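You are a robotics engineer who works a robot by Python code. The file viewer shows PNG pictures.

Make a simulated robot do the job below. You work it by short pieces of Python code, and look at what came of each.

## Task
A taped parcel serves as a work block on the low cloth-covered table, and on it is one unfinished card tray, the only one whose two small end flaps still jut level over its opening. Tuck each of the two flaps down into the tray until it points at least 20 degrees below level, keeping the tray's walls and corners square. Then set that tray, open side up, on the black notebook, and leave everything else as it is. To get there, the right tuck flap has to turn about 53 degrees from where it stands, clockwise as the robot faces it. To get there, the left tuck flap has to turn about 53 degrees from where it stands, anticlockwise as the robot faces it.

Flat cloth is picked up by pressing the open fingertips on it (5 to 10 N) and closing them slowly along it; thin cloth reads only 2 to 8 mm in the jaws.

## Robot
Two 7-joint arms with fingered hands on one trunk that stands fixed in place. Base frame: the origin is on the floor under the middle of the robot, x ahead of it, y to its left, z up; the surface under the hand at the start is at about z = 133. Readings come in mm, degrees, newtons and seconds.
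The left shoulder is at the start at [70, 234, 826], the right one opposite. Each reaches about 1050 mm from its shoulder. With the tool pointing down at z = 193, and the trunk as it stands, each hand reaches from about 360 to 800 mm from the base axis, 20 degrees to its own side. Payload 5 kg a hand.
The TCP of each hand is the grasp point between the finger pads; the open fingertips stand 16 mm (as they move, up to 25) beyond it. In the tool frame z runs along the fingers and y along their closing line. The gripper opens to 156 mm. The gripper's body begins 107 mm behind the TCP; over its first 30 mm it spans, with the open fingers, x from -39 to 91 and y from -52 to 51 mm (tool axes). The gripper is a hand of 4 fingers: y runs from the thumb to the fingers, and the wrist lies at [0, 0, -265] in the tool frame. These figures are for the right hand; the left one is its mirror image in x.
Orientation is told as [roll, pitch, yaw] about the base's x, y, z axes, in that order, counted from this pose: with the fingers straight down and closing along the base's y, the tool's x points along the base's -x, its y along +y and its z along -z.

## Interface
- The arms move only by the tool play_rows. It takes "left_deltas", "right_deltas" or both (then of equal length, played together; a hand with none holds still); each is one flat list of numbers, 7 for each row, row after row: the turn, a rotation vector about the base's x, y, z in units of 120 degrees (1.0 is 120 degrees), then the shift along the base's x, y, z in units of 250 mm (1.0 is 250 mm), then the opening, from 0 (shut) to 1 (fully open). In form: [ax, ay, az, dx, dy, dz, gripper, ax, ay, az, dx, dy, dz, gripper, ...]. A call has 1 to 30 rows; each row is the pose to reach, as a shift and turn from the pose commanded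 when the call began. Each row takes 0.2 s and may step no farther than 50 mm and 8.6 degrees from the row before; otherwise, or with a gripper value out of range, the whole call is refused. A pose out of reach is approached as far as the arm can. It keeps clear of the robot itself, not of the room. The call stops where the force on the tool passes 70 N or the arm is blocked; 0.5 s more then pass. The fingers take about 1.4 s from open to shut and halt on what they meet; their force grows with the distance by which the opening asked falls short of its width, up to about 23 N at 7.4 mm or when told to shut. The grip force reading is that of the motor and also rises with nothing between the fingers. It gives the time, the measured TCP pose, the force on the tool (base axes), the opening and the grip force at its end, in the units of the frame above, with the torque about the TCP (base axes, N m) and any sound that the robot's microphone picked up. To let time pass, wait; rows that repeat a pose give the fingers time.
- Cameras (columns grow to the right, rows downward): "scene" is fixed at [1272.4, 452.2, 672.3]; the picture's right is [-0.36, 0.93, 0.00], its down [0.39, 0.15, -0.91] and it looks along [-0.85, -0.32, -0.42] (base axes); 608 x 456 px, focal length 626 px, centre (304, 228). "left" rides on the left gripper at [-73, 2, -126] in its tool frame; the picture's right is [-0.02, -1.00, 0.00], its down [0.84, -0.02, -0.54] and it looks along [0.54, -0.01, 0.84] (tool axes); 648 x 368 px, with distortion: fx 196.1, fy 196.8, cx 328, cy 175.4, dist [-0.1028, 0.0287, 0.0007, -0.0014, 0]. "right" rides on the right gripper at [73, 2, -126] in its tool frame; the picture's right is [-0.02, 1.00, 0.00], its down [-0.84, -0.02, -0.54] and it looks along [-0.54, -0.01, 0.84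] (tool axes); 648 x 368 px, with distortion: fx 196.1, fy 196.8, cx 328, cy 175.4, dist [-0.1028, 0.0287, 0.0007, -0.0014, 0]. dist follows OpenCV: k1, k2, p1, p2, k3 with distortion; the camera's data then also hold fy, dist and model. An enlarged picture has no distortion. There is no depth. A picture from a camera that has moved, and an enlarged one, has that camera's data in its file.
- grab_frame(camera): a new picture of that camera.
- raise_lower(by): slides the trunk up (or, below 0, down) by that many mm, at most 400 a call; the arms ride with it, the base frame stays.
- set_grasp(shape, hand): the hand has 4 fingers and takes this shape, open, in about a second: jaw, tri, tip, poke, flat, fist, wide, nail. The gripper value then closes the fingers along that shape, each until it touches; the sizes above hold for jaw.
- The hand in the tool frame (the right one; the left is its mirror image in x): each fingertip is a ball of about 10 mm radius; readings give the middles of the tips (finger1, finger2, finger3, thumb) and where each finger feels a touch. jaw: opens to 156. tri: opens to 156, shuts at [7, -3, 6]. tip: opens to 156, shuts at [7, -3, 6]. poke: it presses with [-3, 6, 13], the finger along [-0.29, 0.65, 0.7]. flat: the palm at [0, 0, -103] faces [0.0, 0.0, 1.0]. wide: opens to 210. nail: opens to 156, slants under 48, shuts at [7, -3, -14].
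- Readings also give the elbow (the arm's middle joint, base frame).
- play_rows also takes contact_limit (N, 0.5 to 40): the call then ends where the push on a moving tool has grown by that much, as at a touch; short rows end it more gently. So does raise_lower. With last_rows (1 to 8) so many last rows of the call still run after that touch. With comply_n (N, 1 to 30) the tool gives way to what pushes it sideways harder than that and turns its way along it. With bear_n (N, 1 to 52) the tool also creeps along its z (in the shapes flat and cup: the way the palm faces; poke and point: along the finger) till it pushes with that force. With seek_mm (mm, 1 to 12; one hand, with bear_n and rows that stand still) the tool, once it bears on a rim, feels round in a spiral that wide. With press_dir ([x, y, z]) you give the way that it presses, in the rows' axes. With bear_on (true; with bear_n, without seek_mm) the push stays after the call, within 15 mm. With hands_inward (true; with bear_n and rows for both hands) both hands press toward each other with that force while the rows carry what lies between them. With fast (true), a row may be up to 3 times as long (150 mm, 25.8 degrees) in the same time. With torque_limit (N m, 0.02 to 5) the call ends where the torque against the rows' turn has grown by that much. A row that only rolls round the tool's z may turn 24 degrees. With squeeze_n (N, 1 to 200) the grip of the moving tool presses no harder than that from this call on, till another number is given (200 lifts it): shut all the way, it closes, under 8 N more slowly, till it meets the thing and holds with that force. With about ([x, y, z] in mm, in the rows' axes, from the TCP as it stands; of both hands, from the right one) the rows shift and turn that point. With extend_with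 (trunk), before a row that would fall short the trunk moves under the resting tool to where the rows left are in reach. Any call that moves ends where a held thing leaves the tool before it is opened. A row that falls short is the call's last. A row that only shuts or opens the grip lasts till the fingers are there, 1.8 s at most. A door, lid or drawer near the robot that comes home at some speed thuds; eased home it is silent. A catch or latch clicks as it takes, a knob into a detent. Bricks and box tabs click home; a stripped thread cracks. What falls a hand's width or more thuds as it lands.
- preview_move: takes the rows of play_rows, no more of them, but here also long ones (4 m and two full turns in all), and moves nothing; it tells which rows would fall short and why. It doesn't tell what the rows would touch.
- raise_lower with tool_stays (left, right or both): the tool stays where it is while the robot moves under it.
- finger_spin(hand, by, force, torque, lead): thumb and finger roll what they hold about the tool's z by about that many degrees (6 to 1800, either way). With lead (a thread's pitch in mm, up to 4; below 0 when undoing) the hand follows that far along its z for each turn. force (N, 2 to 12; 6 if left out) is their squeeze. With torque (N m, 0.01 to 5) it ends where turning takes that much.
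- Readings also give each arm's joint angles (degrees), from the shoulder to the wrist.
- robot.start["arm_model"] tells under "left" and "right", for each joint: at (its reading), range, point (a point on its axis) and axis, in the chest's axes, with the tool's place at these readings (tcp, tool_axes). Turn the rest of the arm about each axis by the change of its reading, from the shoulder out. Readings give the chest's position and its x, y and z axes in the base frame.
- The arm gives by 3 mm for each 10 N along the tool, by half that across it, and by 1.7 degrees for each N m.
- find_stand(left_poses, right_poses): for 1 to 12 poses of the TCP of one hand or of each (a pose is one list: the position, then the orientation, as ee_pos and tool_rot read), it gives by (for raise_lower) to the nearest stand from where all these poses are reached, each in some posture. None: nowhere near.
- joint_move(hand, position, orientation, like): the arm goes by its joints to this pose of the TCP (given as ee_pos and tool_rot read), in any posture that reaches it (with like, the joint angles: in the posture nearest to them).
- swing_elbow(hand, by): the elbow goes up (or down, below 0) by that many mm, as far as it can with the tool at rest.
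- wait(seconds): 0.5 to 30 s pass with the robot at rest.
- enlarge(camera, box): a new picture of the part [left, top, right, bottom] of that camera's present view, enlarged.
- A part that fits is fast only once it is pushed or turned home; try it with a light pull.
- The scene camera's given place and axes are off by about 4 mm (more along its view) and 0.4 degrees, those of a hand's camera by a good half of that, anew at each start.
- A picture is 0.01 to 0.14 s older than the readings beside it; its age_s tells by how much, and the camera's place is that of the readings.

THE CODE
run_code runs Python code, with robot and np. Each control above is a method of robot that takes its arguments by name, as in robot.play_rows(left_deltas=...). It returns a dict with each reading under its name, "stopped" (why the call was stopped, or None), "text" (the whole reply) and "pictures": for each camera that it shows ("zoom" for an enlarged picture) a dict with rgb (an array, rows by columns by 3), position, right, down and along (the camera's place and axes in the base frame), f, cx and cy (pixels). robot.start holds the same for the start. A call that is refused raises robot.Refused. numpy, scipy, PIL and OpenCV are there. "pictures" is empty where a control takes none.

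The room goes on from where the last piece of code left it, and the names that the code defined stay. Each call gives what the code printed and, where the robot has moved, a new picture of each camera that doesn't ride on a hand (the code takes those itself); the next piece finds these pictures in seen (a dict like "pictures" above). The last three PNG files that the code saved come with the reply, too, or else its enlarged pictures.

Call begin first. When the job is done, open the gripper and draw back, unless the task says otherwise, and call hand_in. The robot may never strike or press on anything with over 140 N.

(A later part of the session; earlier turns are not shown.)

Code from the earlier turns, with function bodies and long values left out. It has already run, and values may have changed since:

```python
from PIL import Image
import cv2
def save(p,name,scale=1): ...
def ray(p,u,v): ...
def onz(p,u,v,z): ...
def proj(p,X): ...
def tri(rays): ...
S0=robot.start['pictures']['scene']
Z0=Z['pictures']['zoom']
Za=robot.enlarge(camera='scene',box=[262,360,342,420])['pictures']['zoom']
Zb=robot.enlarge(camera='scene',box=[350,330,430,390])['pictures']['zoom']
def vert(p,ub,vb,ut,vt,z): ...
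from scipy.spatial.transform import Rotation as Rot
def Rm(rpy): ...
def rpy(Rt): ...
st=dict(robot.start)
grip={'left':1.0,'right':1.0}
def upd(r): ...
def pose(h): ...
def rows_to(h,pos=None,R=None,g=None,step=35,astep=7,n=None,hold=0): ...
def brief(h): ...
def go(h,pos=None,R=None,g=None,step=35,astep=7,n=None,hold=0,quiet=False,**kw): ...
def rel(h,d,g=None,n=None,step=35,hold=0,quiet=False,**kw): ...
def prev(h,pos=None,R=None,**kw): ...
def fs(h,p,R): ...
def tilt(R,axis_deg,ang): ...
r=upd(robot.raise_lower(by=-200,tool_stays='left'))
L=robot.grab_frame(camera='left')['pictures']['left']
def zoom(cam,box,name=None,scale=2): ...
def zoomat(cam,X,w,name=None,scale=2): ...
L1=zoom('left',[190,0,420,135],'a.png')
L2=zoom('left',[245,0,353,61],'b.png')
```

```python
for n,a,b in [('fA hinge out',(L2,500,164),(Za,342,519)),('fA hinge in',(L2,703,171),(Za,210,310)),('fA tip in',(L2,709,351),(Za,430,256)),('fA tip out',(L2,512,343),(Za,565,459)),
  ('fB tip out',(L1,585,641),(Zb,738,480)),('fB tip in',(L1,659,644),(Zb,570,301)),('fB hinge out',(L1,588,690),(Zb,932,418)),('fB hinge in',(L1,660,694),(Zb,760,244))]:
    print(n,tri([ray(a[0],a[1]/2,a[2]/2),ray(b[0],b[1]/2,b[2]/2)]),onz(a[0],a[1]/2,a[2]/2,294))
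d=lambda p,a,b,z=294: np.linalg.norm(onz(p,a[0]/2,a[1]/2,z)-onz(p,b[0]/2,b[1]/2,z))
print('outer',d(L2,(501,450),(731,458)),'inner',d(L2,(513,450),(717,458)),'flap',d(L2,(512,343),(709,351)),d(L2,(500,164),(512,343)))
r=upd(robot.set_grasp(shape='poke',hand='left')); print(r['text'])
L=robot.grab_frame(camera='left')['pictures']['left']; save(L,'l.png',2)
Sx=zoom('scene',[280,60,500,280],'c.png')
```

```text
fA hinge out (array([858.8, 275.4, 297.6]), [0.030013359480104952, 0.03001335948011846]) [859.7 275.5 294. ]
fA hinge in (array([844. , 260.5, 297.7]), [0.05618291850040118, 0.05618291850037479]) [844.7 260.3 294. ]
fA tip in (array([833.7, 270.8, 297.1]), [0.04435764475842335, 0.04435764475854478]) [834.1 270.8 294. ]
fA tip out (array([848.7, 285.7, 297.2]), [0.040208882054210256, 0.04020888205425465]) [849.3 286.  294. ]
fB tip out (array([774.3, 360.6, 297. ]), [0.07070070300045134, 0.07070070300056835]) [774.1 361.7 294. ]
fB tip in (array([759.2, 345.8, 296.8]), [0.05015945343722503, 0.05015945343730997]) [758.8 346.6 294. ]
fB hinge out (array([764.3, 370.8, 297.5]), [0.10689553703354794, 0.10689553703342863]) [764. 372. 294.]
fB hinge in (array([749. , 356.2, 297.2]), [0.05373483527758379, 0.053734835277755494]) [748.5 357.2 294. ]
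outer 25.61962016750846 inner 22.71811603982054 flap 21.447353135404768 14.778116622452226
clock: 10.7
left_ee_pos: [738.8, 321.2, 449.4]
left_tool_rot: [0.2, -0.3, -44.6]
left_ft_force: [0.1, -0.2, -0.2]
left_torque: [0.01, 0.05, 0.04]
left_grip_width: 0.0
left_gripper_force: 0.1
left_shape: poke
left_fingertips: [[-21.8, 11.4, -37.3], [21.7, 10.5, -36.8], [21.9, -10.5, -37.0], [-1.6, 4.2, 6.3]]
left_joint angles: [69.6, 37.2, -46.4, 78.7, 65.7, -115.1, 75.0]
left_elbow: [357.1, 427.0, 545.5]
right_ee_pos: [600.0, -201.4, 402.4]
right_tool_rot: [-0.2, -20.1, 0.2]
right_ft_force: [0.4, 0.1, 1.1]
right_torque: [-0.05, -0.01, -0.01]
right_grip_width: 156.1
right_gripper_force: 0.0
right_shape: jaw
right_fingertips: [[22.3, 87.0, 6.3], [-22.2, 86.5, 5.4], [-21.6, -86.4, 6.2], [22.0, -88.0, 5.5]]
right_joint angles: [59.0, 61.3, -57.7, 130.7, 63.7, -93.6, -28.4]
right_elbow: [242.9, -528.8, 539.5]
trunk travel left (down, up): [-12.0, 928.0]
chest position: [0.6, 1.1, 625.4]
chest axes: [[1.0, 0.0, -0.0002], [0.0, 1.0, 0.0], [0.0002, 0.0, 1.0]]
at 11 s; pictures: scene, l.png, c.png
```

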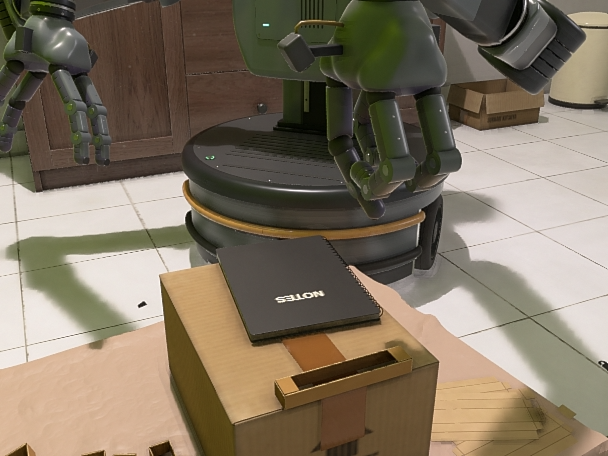

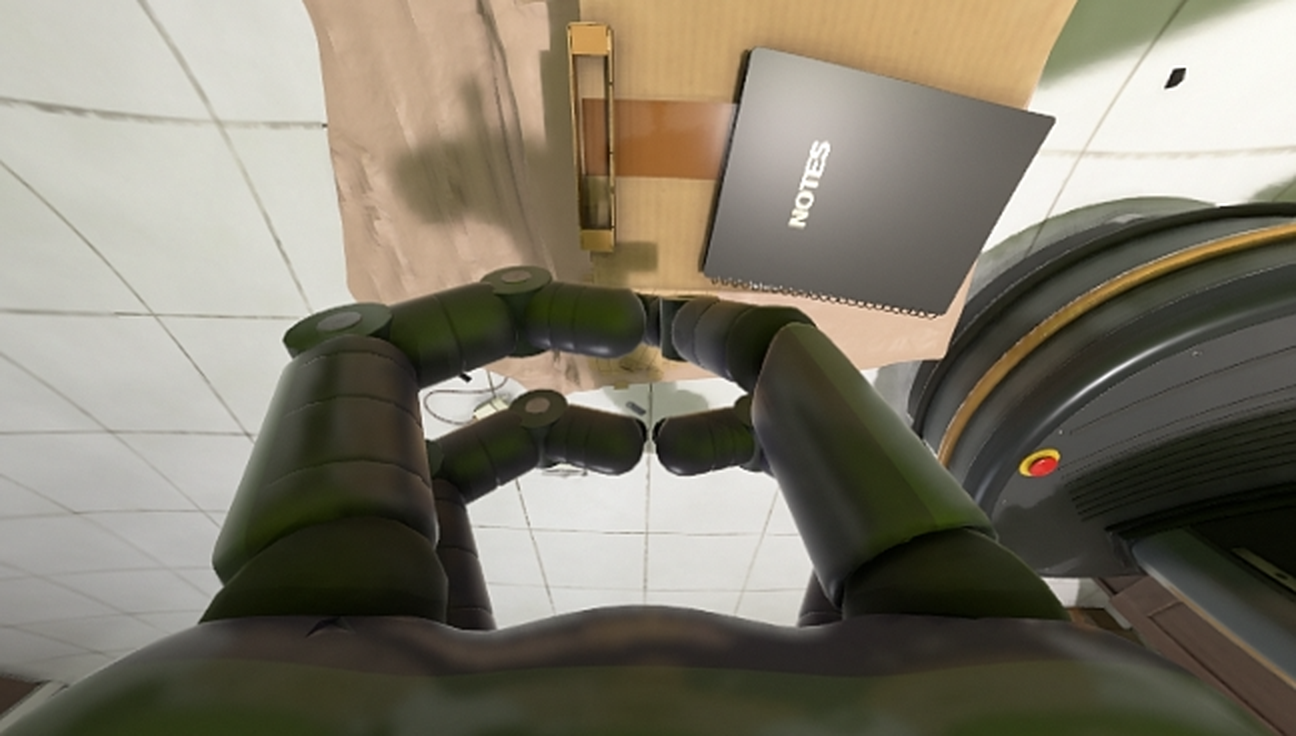

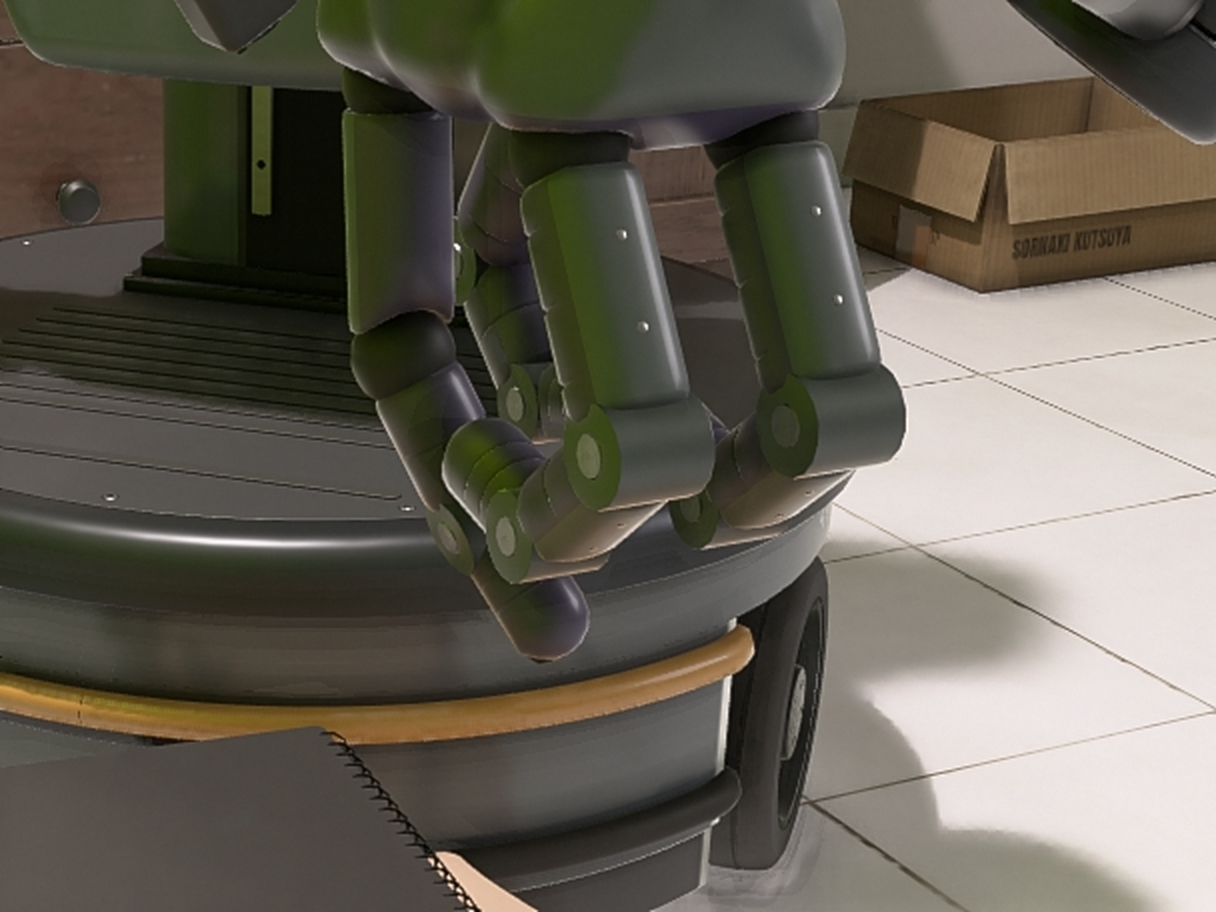

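```python
r=upd(robot.set_grasp(shape='jaw',hand='left')); grip['left']=1.0
def tips(h='left'):
    p,R=pose(h); return [p+R@np.array(t) for t in st[h+'_fingertips']]
def overlay(p,name,pts=(),balls=(),lines=(),scale=2):
    im=np.array(Image.fromarray(p['rgb'].astype(np.uint8)).resize((p['rgb'].shape[1]*scale,p['rgb'].shape[0]*scale),Image.LANCZOS))
    P=lambda X: (proj(p,X)+0.5)*scale-0.5
    I=lambda q: tuple(int(round(x*16)) for x in q)
    for X in pts: cv2.circle(im,I(P(X)),32,(255,0,0),-1,cv2.LINE_AA,4)
    for X in balls:
        d=np.array(X)-p['position']; D=np.linalg.norm(d); d/=D
        a=np.cross(d,[0.3,0.1,1]); a/=np.linalg.norm(a); b=np.cross(d,a)
        for t in np.linspace(0,2*np.pi,36,endpoint=False):
            cv2.circle(im,I(P(X+10/np.sqrt(1-100/D**2)*(a*np.cos(t)+b*np.sin(t)))),20,(0,255,255),-1,cv2.LINE_AA,4)
        cv2.circle(im,I(P(X)),32,(0,255,255),-1,cv2.LINE_AA,4)
    for A,B in lines: cv2.line(im,I(P(A)),I(P(B)),(255,0,0),1,cv2.LINE_AA,4)
    Image.fromarray(im).save(name)
print(tri([ray(Za,632/2,182/2),ray(L1,665/2,300/2)]))
print('tape edge', tri([ray(Z0,72,99),ray(L1,975/2,311/2)]))
print('nb corner', tri([ray(S0,250,336),ray(L1,1028/2,150/2)]))
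go('left',[790,300,345],Rm([0,0,-45.5]),g=0.35,hold=4)
print(st['left_fingertips'])
Sx=zoomat('scene',[790,300,320],200); overlay(Sx,'a.png',balls=tips())
Lx=zoom('left',[200,60,456,260]); overlay(Lx,'b.png',balls=tips())
```

```text
(array([816.2, 281.5, 293.1]), [3.692134938104323, 3.6921349381044424])
tape edge (array([759.9, 229.3, 281.3]), [0.17702566471315886, 0.17702566471325287])
nb corner (array([777.7, 202.7, 289.9]), [0.3761400196623591, 0.3761400196623567])
left pos [792.6, 297.8, 344.0] rot [-0.1, -0.1, -45.5] F [0.6, 0.1, -0.4] T [0.0, -0.04, -0.03] w 53.3 gf 0.2 stopped None
[[-22.6, 29.2, 4.8], [22.5, 28.7, 4.1], [22.6, -28.5, 4.5], [-22.7, -37.6, 5.1]]
at 14 s; pictures: scene, a.png, b.png
```

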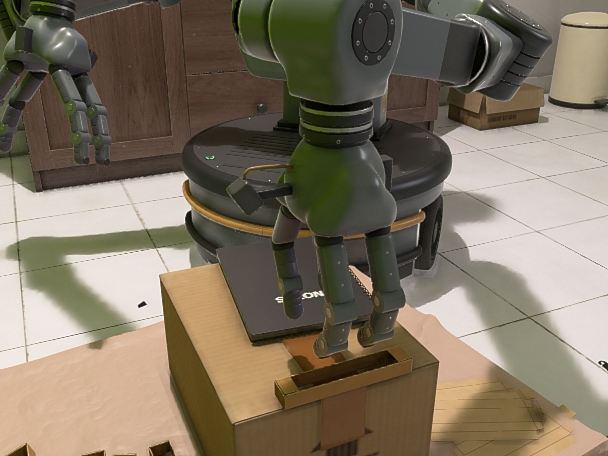

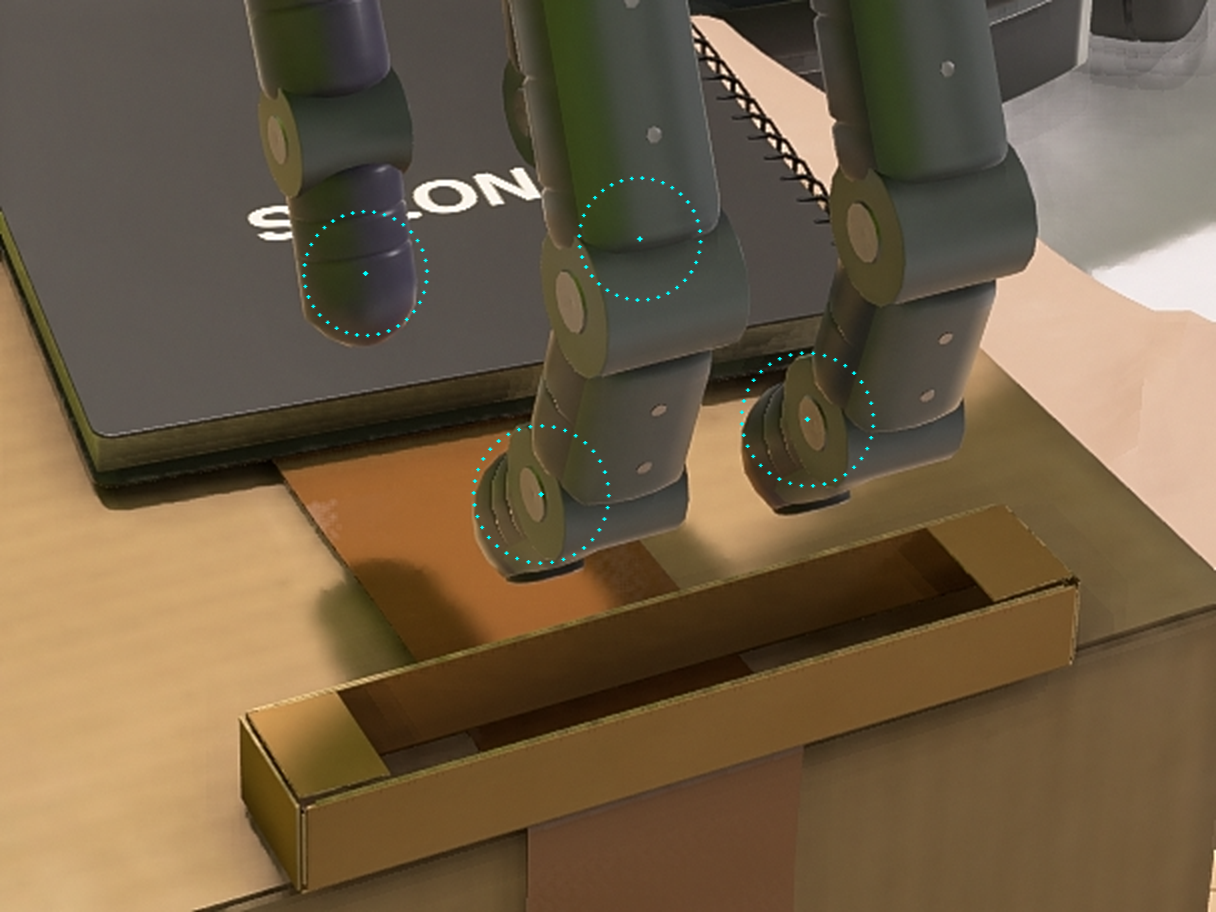

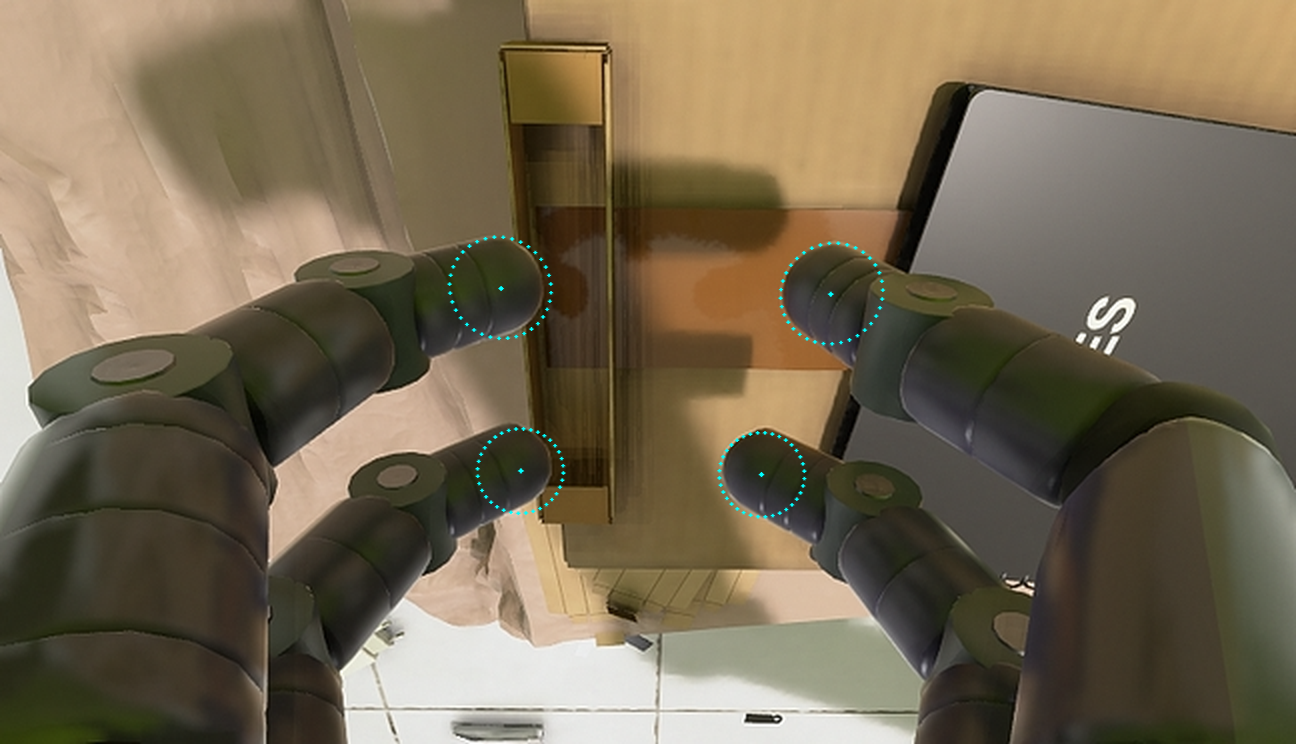

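```python
r=upd(robot.wait(seconds=1)); print(st['left_fingertips'],st['left_grip_width'])
go('left',[780,300,370],Rm([0,0,-135.5]),g=0.62,hold=4)
r=upd(robot.wait(seconds=1)); print(r['text'])
Sx=zoomat('scene',[790,310,340],220); overlay(Sx,'a.png',balls=tips())
Lx=zoom('left',[170,30,486,260]); overlay(Lx,'b.png',balls=tips())
```

```text
[[-21.8, 35.7, 5.7], [22.5, 37.8, 6.6], [21.7, -37.6, 6.9], [-22.5, -36.4, 6.0]] 53.8
left pos [780.2, 300.8, 370.1] rot [-0.3, 0.4, -136.0] F [0.3, -0.5, 0.4] T [0.02, -0.01, 0.01] w 95.3 gf 0.1 stopped None
clock: 19.2
left_ee_pos: [780.2, 300.6, 370.2]
left_tool_rot: [-0.3, 0.5, -136.0]
left_ft_force: [-0.6, 0.3, 0.0]
left_mean force: [-0.25, 0.15, -0.02]
left_torque: [0.02, -0.04, -0.01]
left_grip_width: 95.3
left_gripper_force: 0.1
left_shape: jaw
left_fingertips: [[-21.5, 58.2, 5.9], [21.9, 58.4, 6.7], [22.5, -57.7, 6.2], [-22.1, -58.6, 5.9]]
left_joint angles: [74.1, 35.3, -62.8, 69.1, 70.7, -101.6, -17.2]
left_elbow: [366.9, 413.8, 565.5]
right_ee_pos: [600.0, -201.4, 402.3]
right_tool_rot: [-0.2, -20.1, 0.2]
right_ft_force: [-0.2, -0.6, -0.5]
right_mean force: [-0.16, 0.09, 0.02]
right_torque: [0.01, 0.0, 0.0]
right_grip_width: 156.1
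right_gripper_force: 0.0
right_shape: jaw
right_fingertips: [[22.3, 87.0, 6.3], [-22.2, 86.5, 5.4], [-21.6, -86.4, 6.2], [22.0, -88.0, 5.5]]
right_joint angles: [58.7, 61.4, -57.9, 130.7, 63.3, -93.2, -28.4]
right_elbow: [242.9, -530.0, 545.1]
trunk travel left (down, up): [-12.0, 928.0]
chest position: [0.3, 0.1, 629.6]
chest axes: [[1.0, 0.0, -0.0002], [0.0, 1.0, 0.0], [0.0002, 0.0, 1.0]]
at 19 s; pictures: scene, a.png, b.png
```

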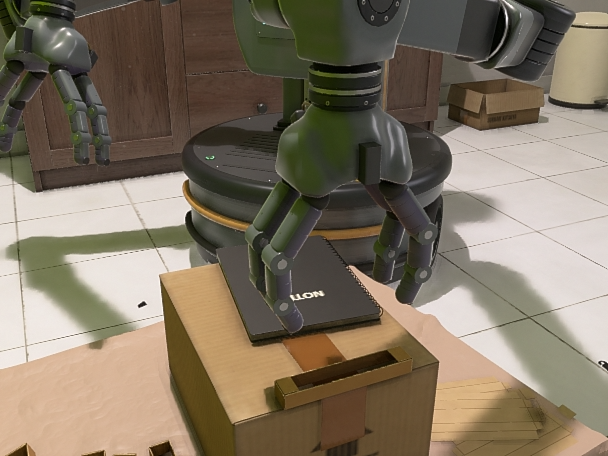

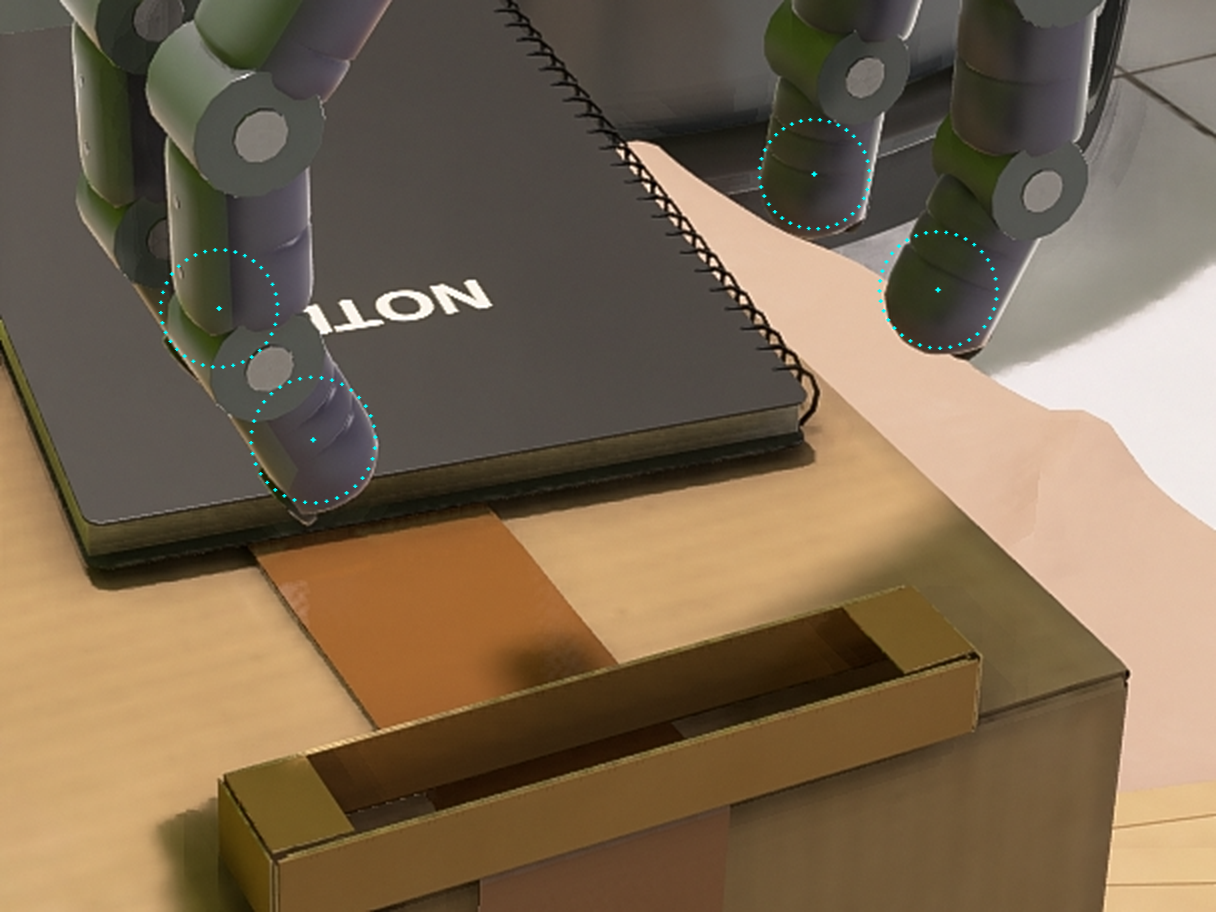

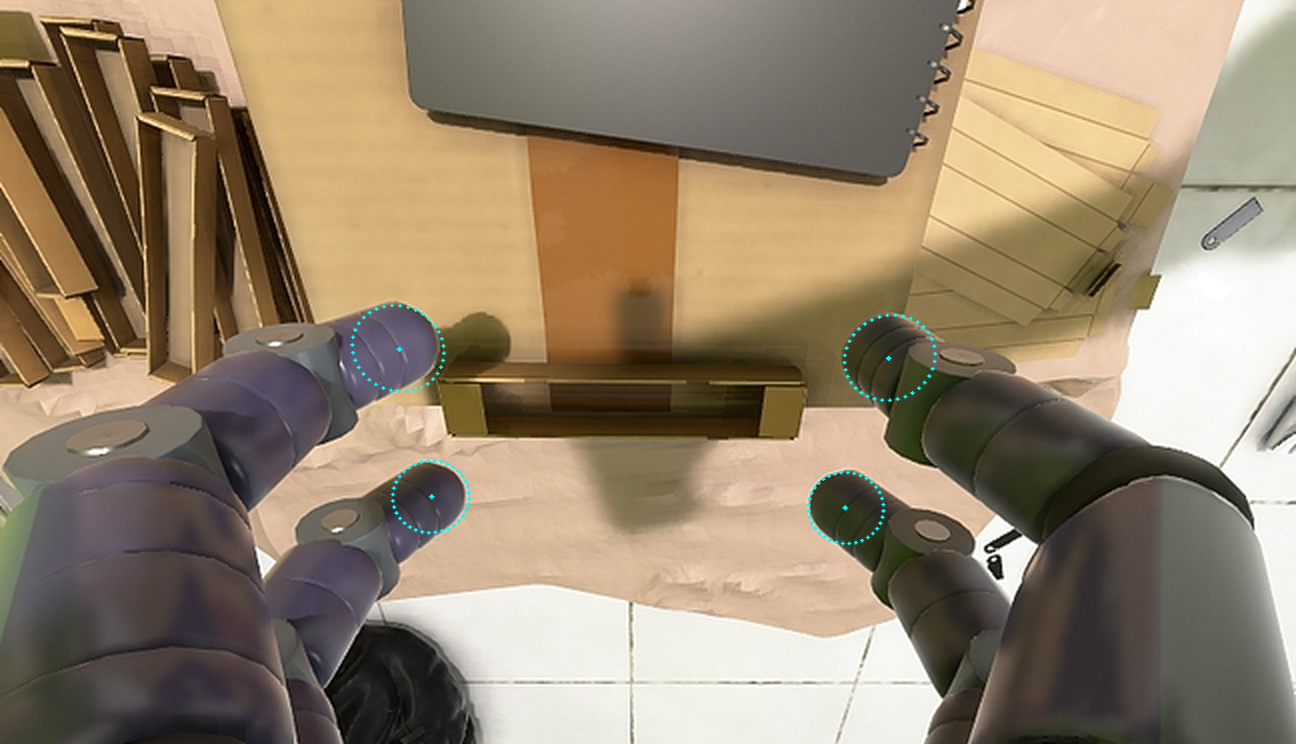

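```python
T=tips()
Fa=zoomat('scene',T[1]+[0,0,8],100); Fb=zoomat('scene',T[2]+[0,0,8],100)
p,R=pose('left')
def grid(P,c,name):
    ey,ez=R[:,1],np.array([0,0,1.])
    pts=[c+a*ey+b*ez for a in range(-20,21,5) for b in range(-15,31,5)]
    overlay(P,name,pts=pts,balls=[c])
grid(Fa,T[1],'a.png'); grid(Fb,T[2],'b.png')
```

```text
at 19 s; pictures: a.png, b.png
```

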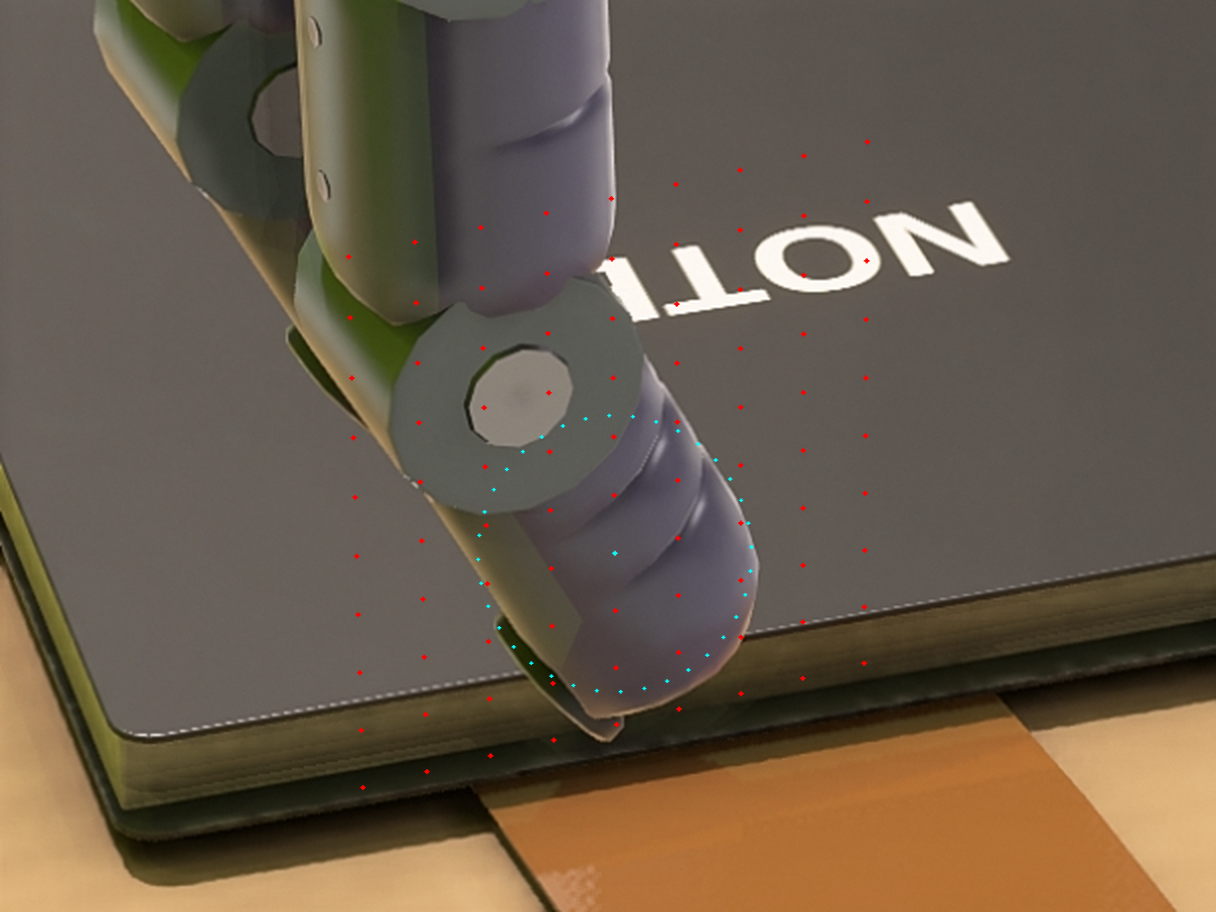

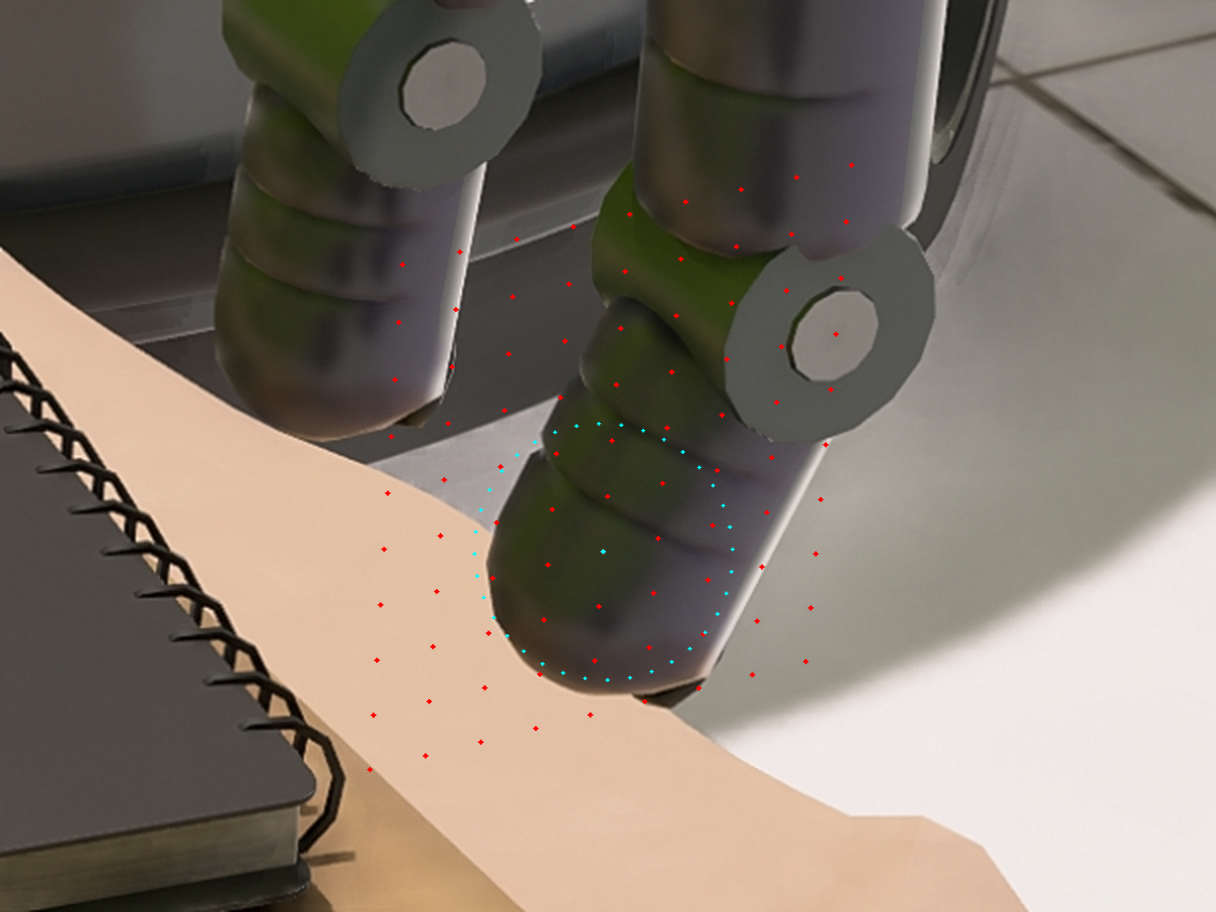

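```python
Ctray=np.array([804.0,315.7,297.3]); az=np.radians(134.8)
eL=np.array([np.cos(az),np.sin(az),0]); eN=np.array([np.sin(az),-np.cos(az),0])  # eL toward end B, eN outward
def tipinfo():
    T=tips()
    for i in (1,2):
        d=T[i]-Ctray; print(' f%d  L %.1f  N %.1f  z %.1f'%(i+1,d@eL,d@eN,d[2]),end=';')
    print(' inner z %.1f %.1f'%(T[0][2],T[3][2]))
def fine(h,pos,R,tol=0.35,it=4,**kw):
    for i in range(it):
        p,Rc=pose(h)
        if np.linalg.norm(p-pos)<tol and Rot.from_matrix(R@Rc.T).magnitude()<np.radians(0.2): break
        go(h,pos,R,hold=2,quiet=True,**kw)
    brief(h)
Rp=Rm([0,0,-135.2])
go('left',Ctray-22.2*eN+[0,0,45],Rp,g=0.565,hold=5)
upd(robot.wait(seconds=1)); print(st['left_fingertips']); tipinfo()
fine('left',Ctray-22.2*eN+[0,0,25],Rp,step=10)
tipinfo()
Sx=zoomat('scene',Ctray+[0,0,8],170); overlay(Sx,'a.png',balls=tips()[1:3])
Lx=zoom('left',[218,130,438,255]); overlay(Lx,'b.png',balls=tips()[1:3],lines=[(Ctray-68*eL,Ctray+68*eL)])
```

```text
left pos [787.7, 302.5, 341.3] rot [0.0, -0.1, -134.8] F [-0.3, 0.4, -0.2] T [0.01, 0.01, 0.01] w 86.9 gf 0.1 stopped None
[[-22.7, 53.2, 4.9], [21.8, 54.0, 6.2], [21.5, -52.5, 6.6], [-21.7, -52.8, 6.4]]
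 f2  L -51.7  N 1.4  z 37.8; f3  L 54.8  N 0.3  z 37.4; inner z 336.4 334.9
left pos [787.7, 298.5, 323.3] rot [0.0, -0.4, -135.4] F [0.2, 0.2, 0.1] T [-0.01, 0.01, 0.01] w 87.2 gf 0.3 stopped None
 f2  L -54.8  N -2.1  z 19.6; f3  L 51.7  N -2.0  z 19.3; inner z 318.6 317.1
at 25 s; pictures: scene, a.png, b.png
```

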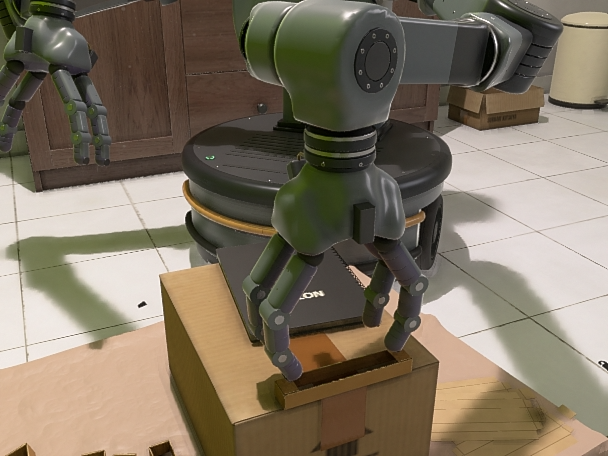

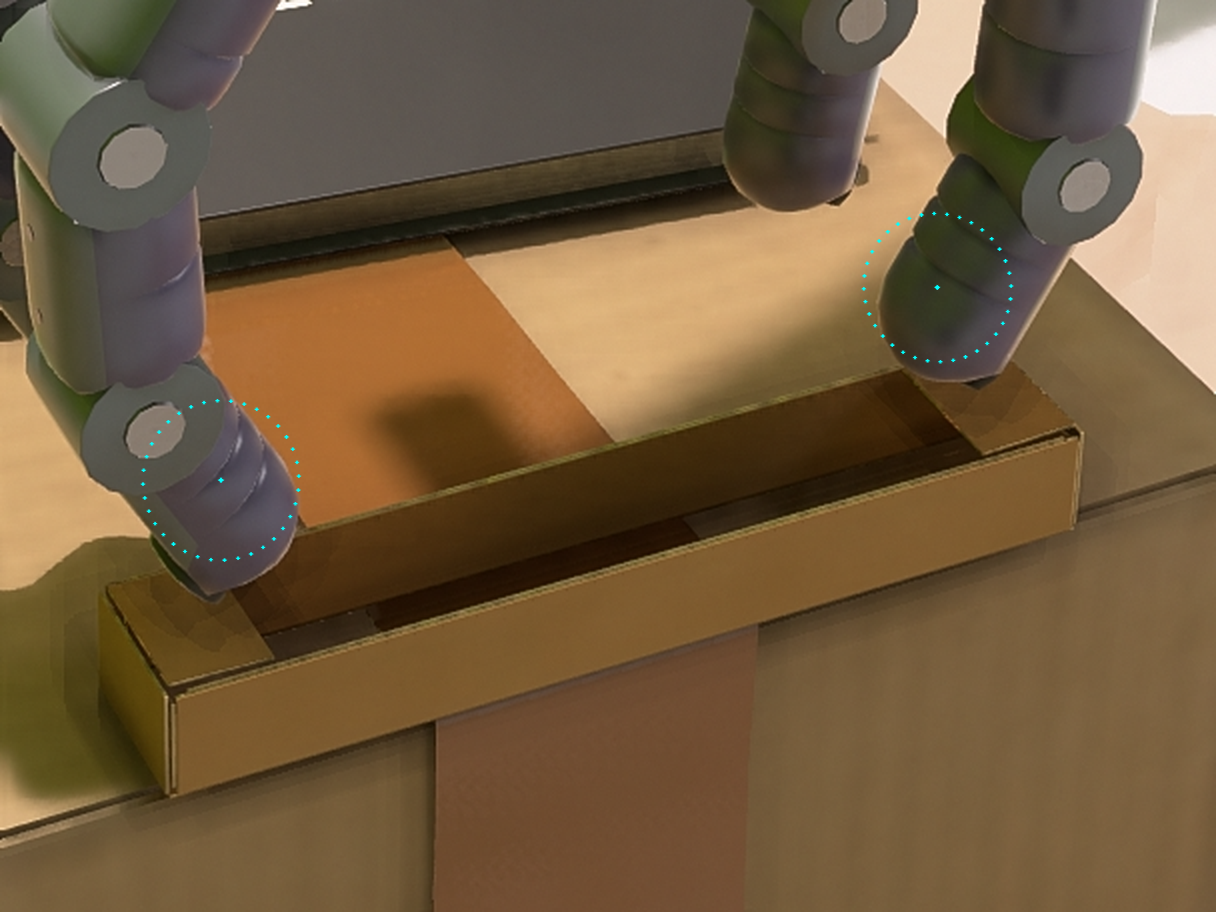

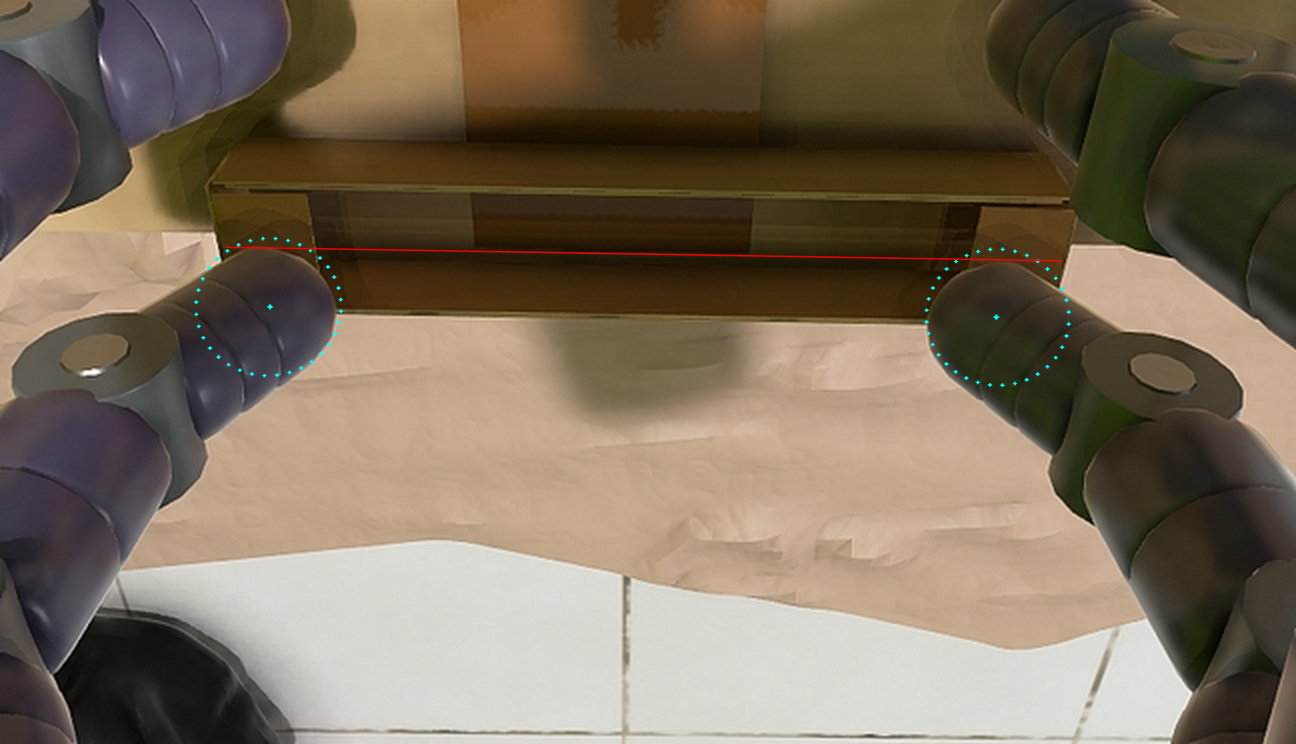

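```python
La=zoom('left',[205,148,313,209],'a.png'); Lb=zoom('left',[340,148,448,209],'b.png')
Sx=zoomat('scene',Ctray+[0,0,12],170,'c.png')
```

```text
at 25 s; pictures: a.png, b.png, c.png
```

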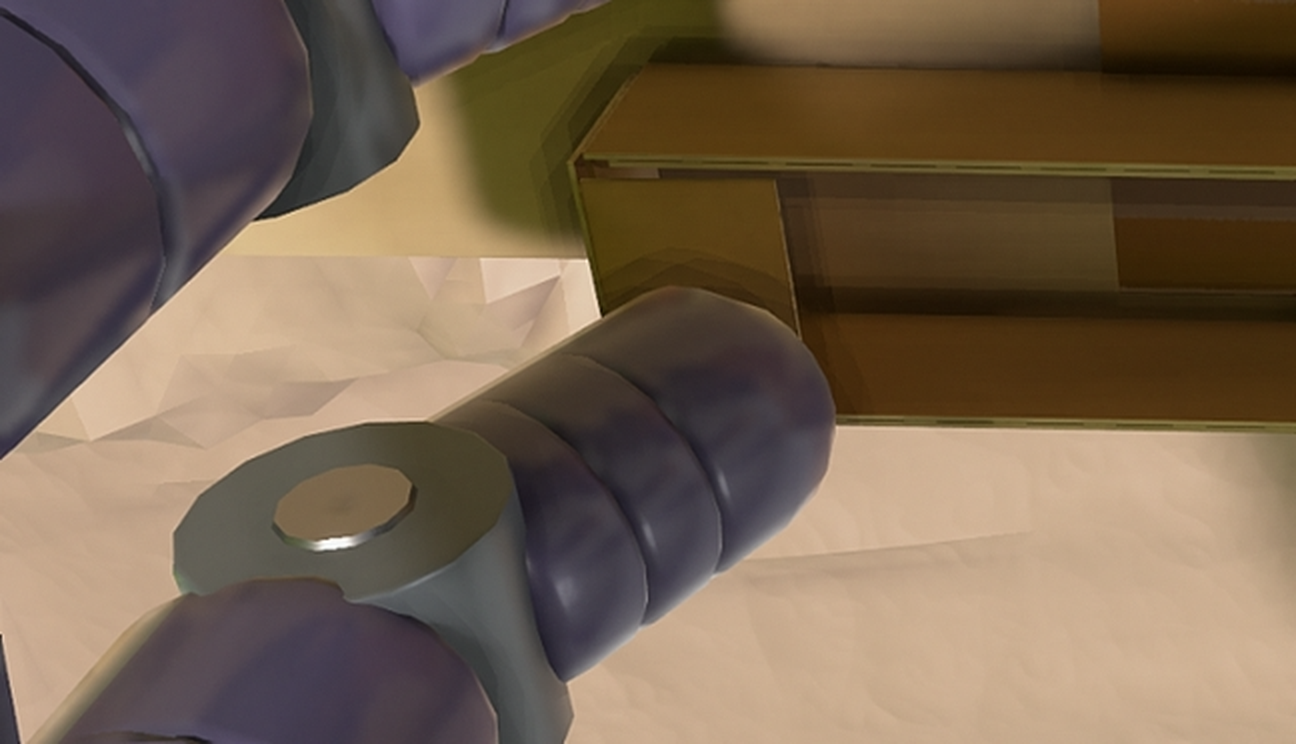

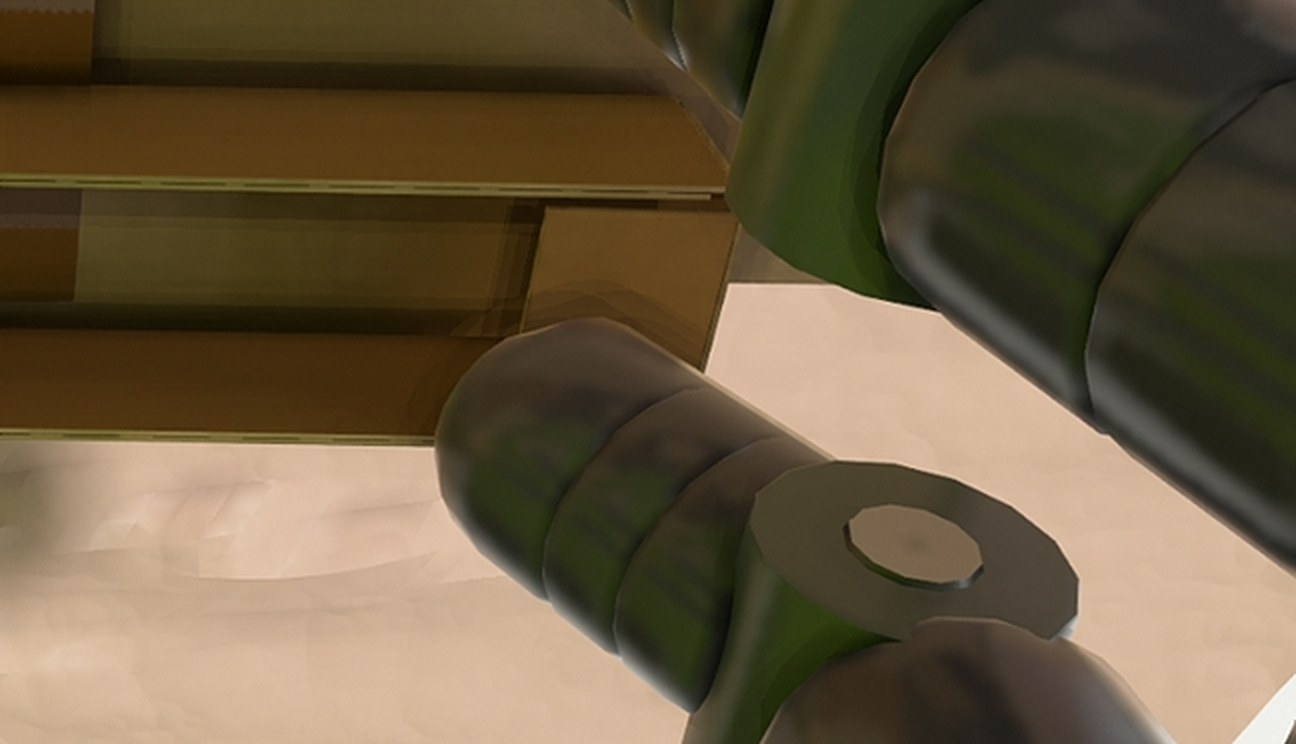

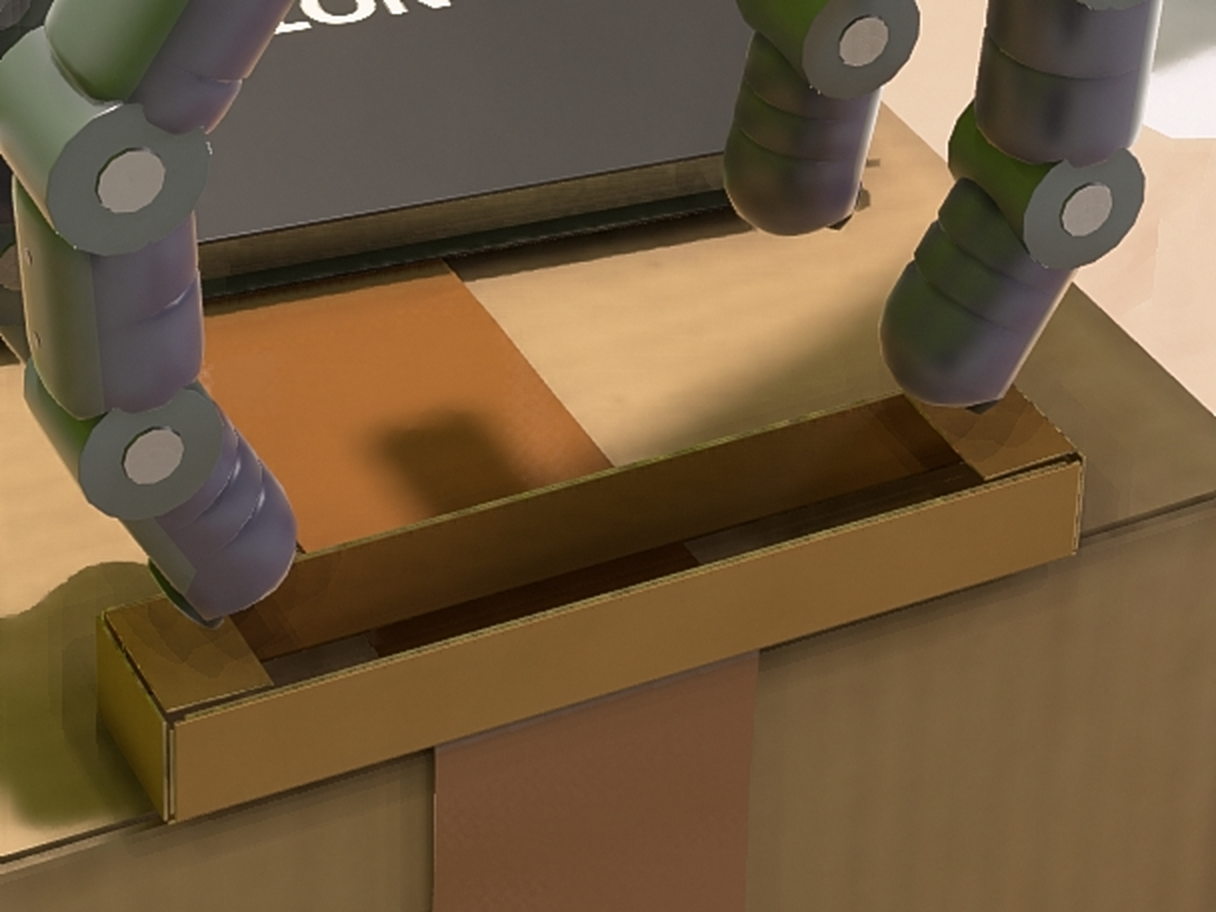

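```python
from scipy.optimize import least_squares
def loc(X): d=np.array(X)-Ctray; return np.array([d@eL,d@eN,d[2]])
def glob(l): return Ctray+l[0]*eL+l[1]*eN+np.array([0,0,l[2]])
px=lambda u:(u+0.5)/2-0.5
ZT=297.3
K={'Ahi':onz(Za,px(210),px(310),ZT),'Ati':onz(Za,px(430),px(256),ZT),'Ato':onz(Za,px(565),px(459),ZT),'Aho':onz(Za,px(342),px(519),ZT),
   'Bti':onz(Zb,px(570),px(301),ZT),'Bhi':onz(Zb,px(760),px(244),ZT),'Bho':onz(Zb,px(932),px(418),ZT),'Bto':onz(Zb,px(738),px(480),ZT)}
for k,v in K.items(): print(k,loc(v))
obs=[(La,581,179,'Ahi'),(La,777,181,'Ati'),(Lb,546,207,'Bti')]
def adj(p,x):
    q=dict(p); Rr=Rot.from_rotvec(np.radians(x[3:])).as_matrix(); q['position']=p['position']+x[:3]
    for k in('right','down','along'): q[k]=Rr@p[k]
    return q
def res(x):
    r=[]
    for p,u,v,k in obs: r+=list((proj(adj(p,x),K[k])-[px(u),px(v)])/1.0)
    return np.r_[r,x[:3]/2,x[3:]/0.4]
s=least_squares(res,np.zeros(6)); print(np.round(s.x,2),s.fun)
xa=s.x
for p,u,v in [(La,900,422),(Lb,400,440),(La,900,168),(Lb,400,188)]: print('wall',loc(onz(adj(p,xa),px(u),px(v),ZT)))
def hub(ps,us,ph,uh,a=11.3):
    o1,d1=ray(ps,px(us[0]),px(us[1])); o2,d2=ray(ph,px(uh[0]),px(uh[1]))
    X,e=tri([(o1-a*eN,d1),(o2+a*eN,d2)]); return loc(X),np.round(e,2)
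for a in (10.3,11.3,12.3):
    print(a,hub(Sx,(154,456),adj(La,xa),(343,501),a),hub(Sx,(1087,209),adj(Lb,xa),(915,544),a))
```

```text
Ahi [-67.2 -11.    0. ]
Ati [-52.8 -10.3   0. ]
Ato [-52.8  10.6   0. ]
Aho [-67.1  10.2   0. ]
Bti [ 52.5 -10.1   0. ]
Bhi [ 67.3 -10.4   0. ]
Bho [67.4 10.3  0. ]
Bto [52.5 10.9  0. ]
[ 0.7  0.  -1.8  0.1  0.2 -0.1] [ 1.2 -2.  -1.2  2.1  0.  -0.2  0.3  0.  -0.9  0.3  0.5 -0.3]
wall [-45.9  11.5   0. ]
wall [44.5 12.   0. ]
wall [-43.1 -12.    0. ]
wall [ 41.  -11.5   0. ]
10.3 (array([-68.7,   0.1,  40. ]), array([0.2, 0.2])) (array([65.1,  1.1, 40.5]), array([0., 0.]))
11.3 (array([-68.7,   0.3,  40.8]), array([0.3, 0.3])) (array([64.3,  1.3, 41.5]), array([0.1, 0.1]))
12.3 (array([-68.7,   0.6,  41.6]), array([0.8, 0.8])) (array([63.6,  1.5, 42.5]), array([0.2, 0.2]))
at 25 s; pictures: none, as the robot has not moved
```

```python
def mv(dL=0,dN=0,dz=0,g=None,n=2,hold=2,**kw):
    r=rel('left',dL*eL+dN*eN+np.array([0,0,dz]),g=g,n=n,hold=hold,**kw); return r
def views():
    global La,Lb,Sx
    La=zoom('left',[205,140,313,201],'a.png'); Lb=zoom('left',[340,140,448,201],'b.png')
    Sx=zoom('scene',[262,300,432,428],'c.png')
r=mv(2.1,-0.8,-4,contact_limit=3); tipinfo(); print(r['text'])
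views()
```

```text
left pos [786.4, 300.6, 319.2] rot [0.0, -0.3, -135.4] F [0.4, 0.2, 0.0] T [0.02, 0.01, -0.04] w 87.2 gf 0.1 stopped None
 f2  L -52.4  N -1.5  z 15.6; f3  L 54.1  N -1.5  z 15.2; inner z 314.4 312.9
clock: 25.8
left_ee_pos: [786.4, 300.6, 319.2]
left_tool_rot: [0.0, -0.3, -135.4]
left_ft_force: [0.4, 0.2, 0.0]
left_mean force: [-0.11, 0.29, 0.07]
left_torque: [0.02, 0.01, -0.04]
left_grip_width: 87.2
left_gripper_force: 0.1
left_shape: jaw
left_fingertips: [[-22.7, 53.2, 4.9], [21.8, 54.0, 6.2], [21.5, -52.5, 6.6], [-21.7, -52.8, 6.4]]
left_joint angles: [72.4, 34.1, -65.4, 65.5, 70.9, -96.7, -18.2]
left_elbow: [367.3, 406.6, 545.3]
right_ee_pos: [600.0, -201.4, 402.5]
right_tool_rot: [-0.2, -20.1, 0.2]
right_ft_force: [0.2, -0.4, -1.0]
right_mean force: [-0.37, -0.23, 0.07]
right_torque: [-0.03, -0.01, -0.01]
right_grip_width: 156.1
right_gripper_force: 0.1
right_shape: jaw
right_fingertips: [[22.3, 87.0, 6.3], [-22.2, 86.5, 5.4], [-21.6, -86.4, 6.2], [22.0, -88.0, 5.5]]
right_joint angles: [58.9, 61.3, -57.7, 130.7, 63.7, -93.6, -28.4]
right_elbow: [244.0, -529.2, 541.0]
left joints allow a turn about the tool's z of: [150.0, -220.0]
trunk travel left (down, up): [-12.0, 928.0]
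chest position: [1.5, -0.9, 626.1]
chest axes: [[1.0, 0.0, -0.0002], [0.0, 1.0, 0.0], [0.0002, 0.0, 1.0]]
at 26 s; pictures: scene, a.png, b.png, c.png
```

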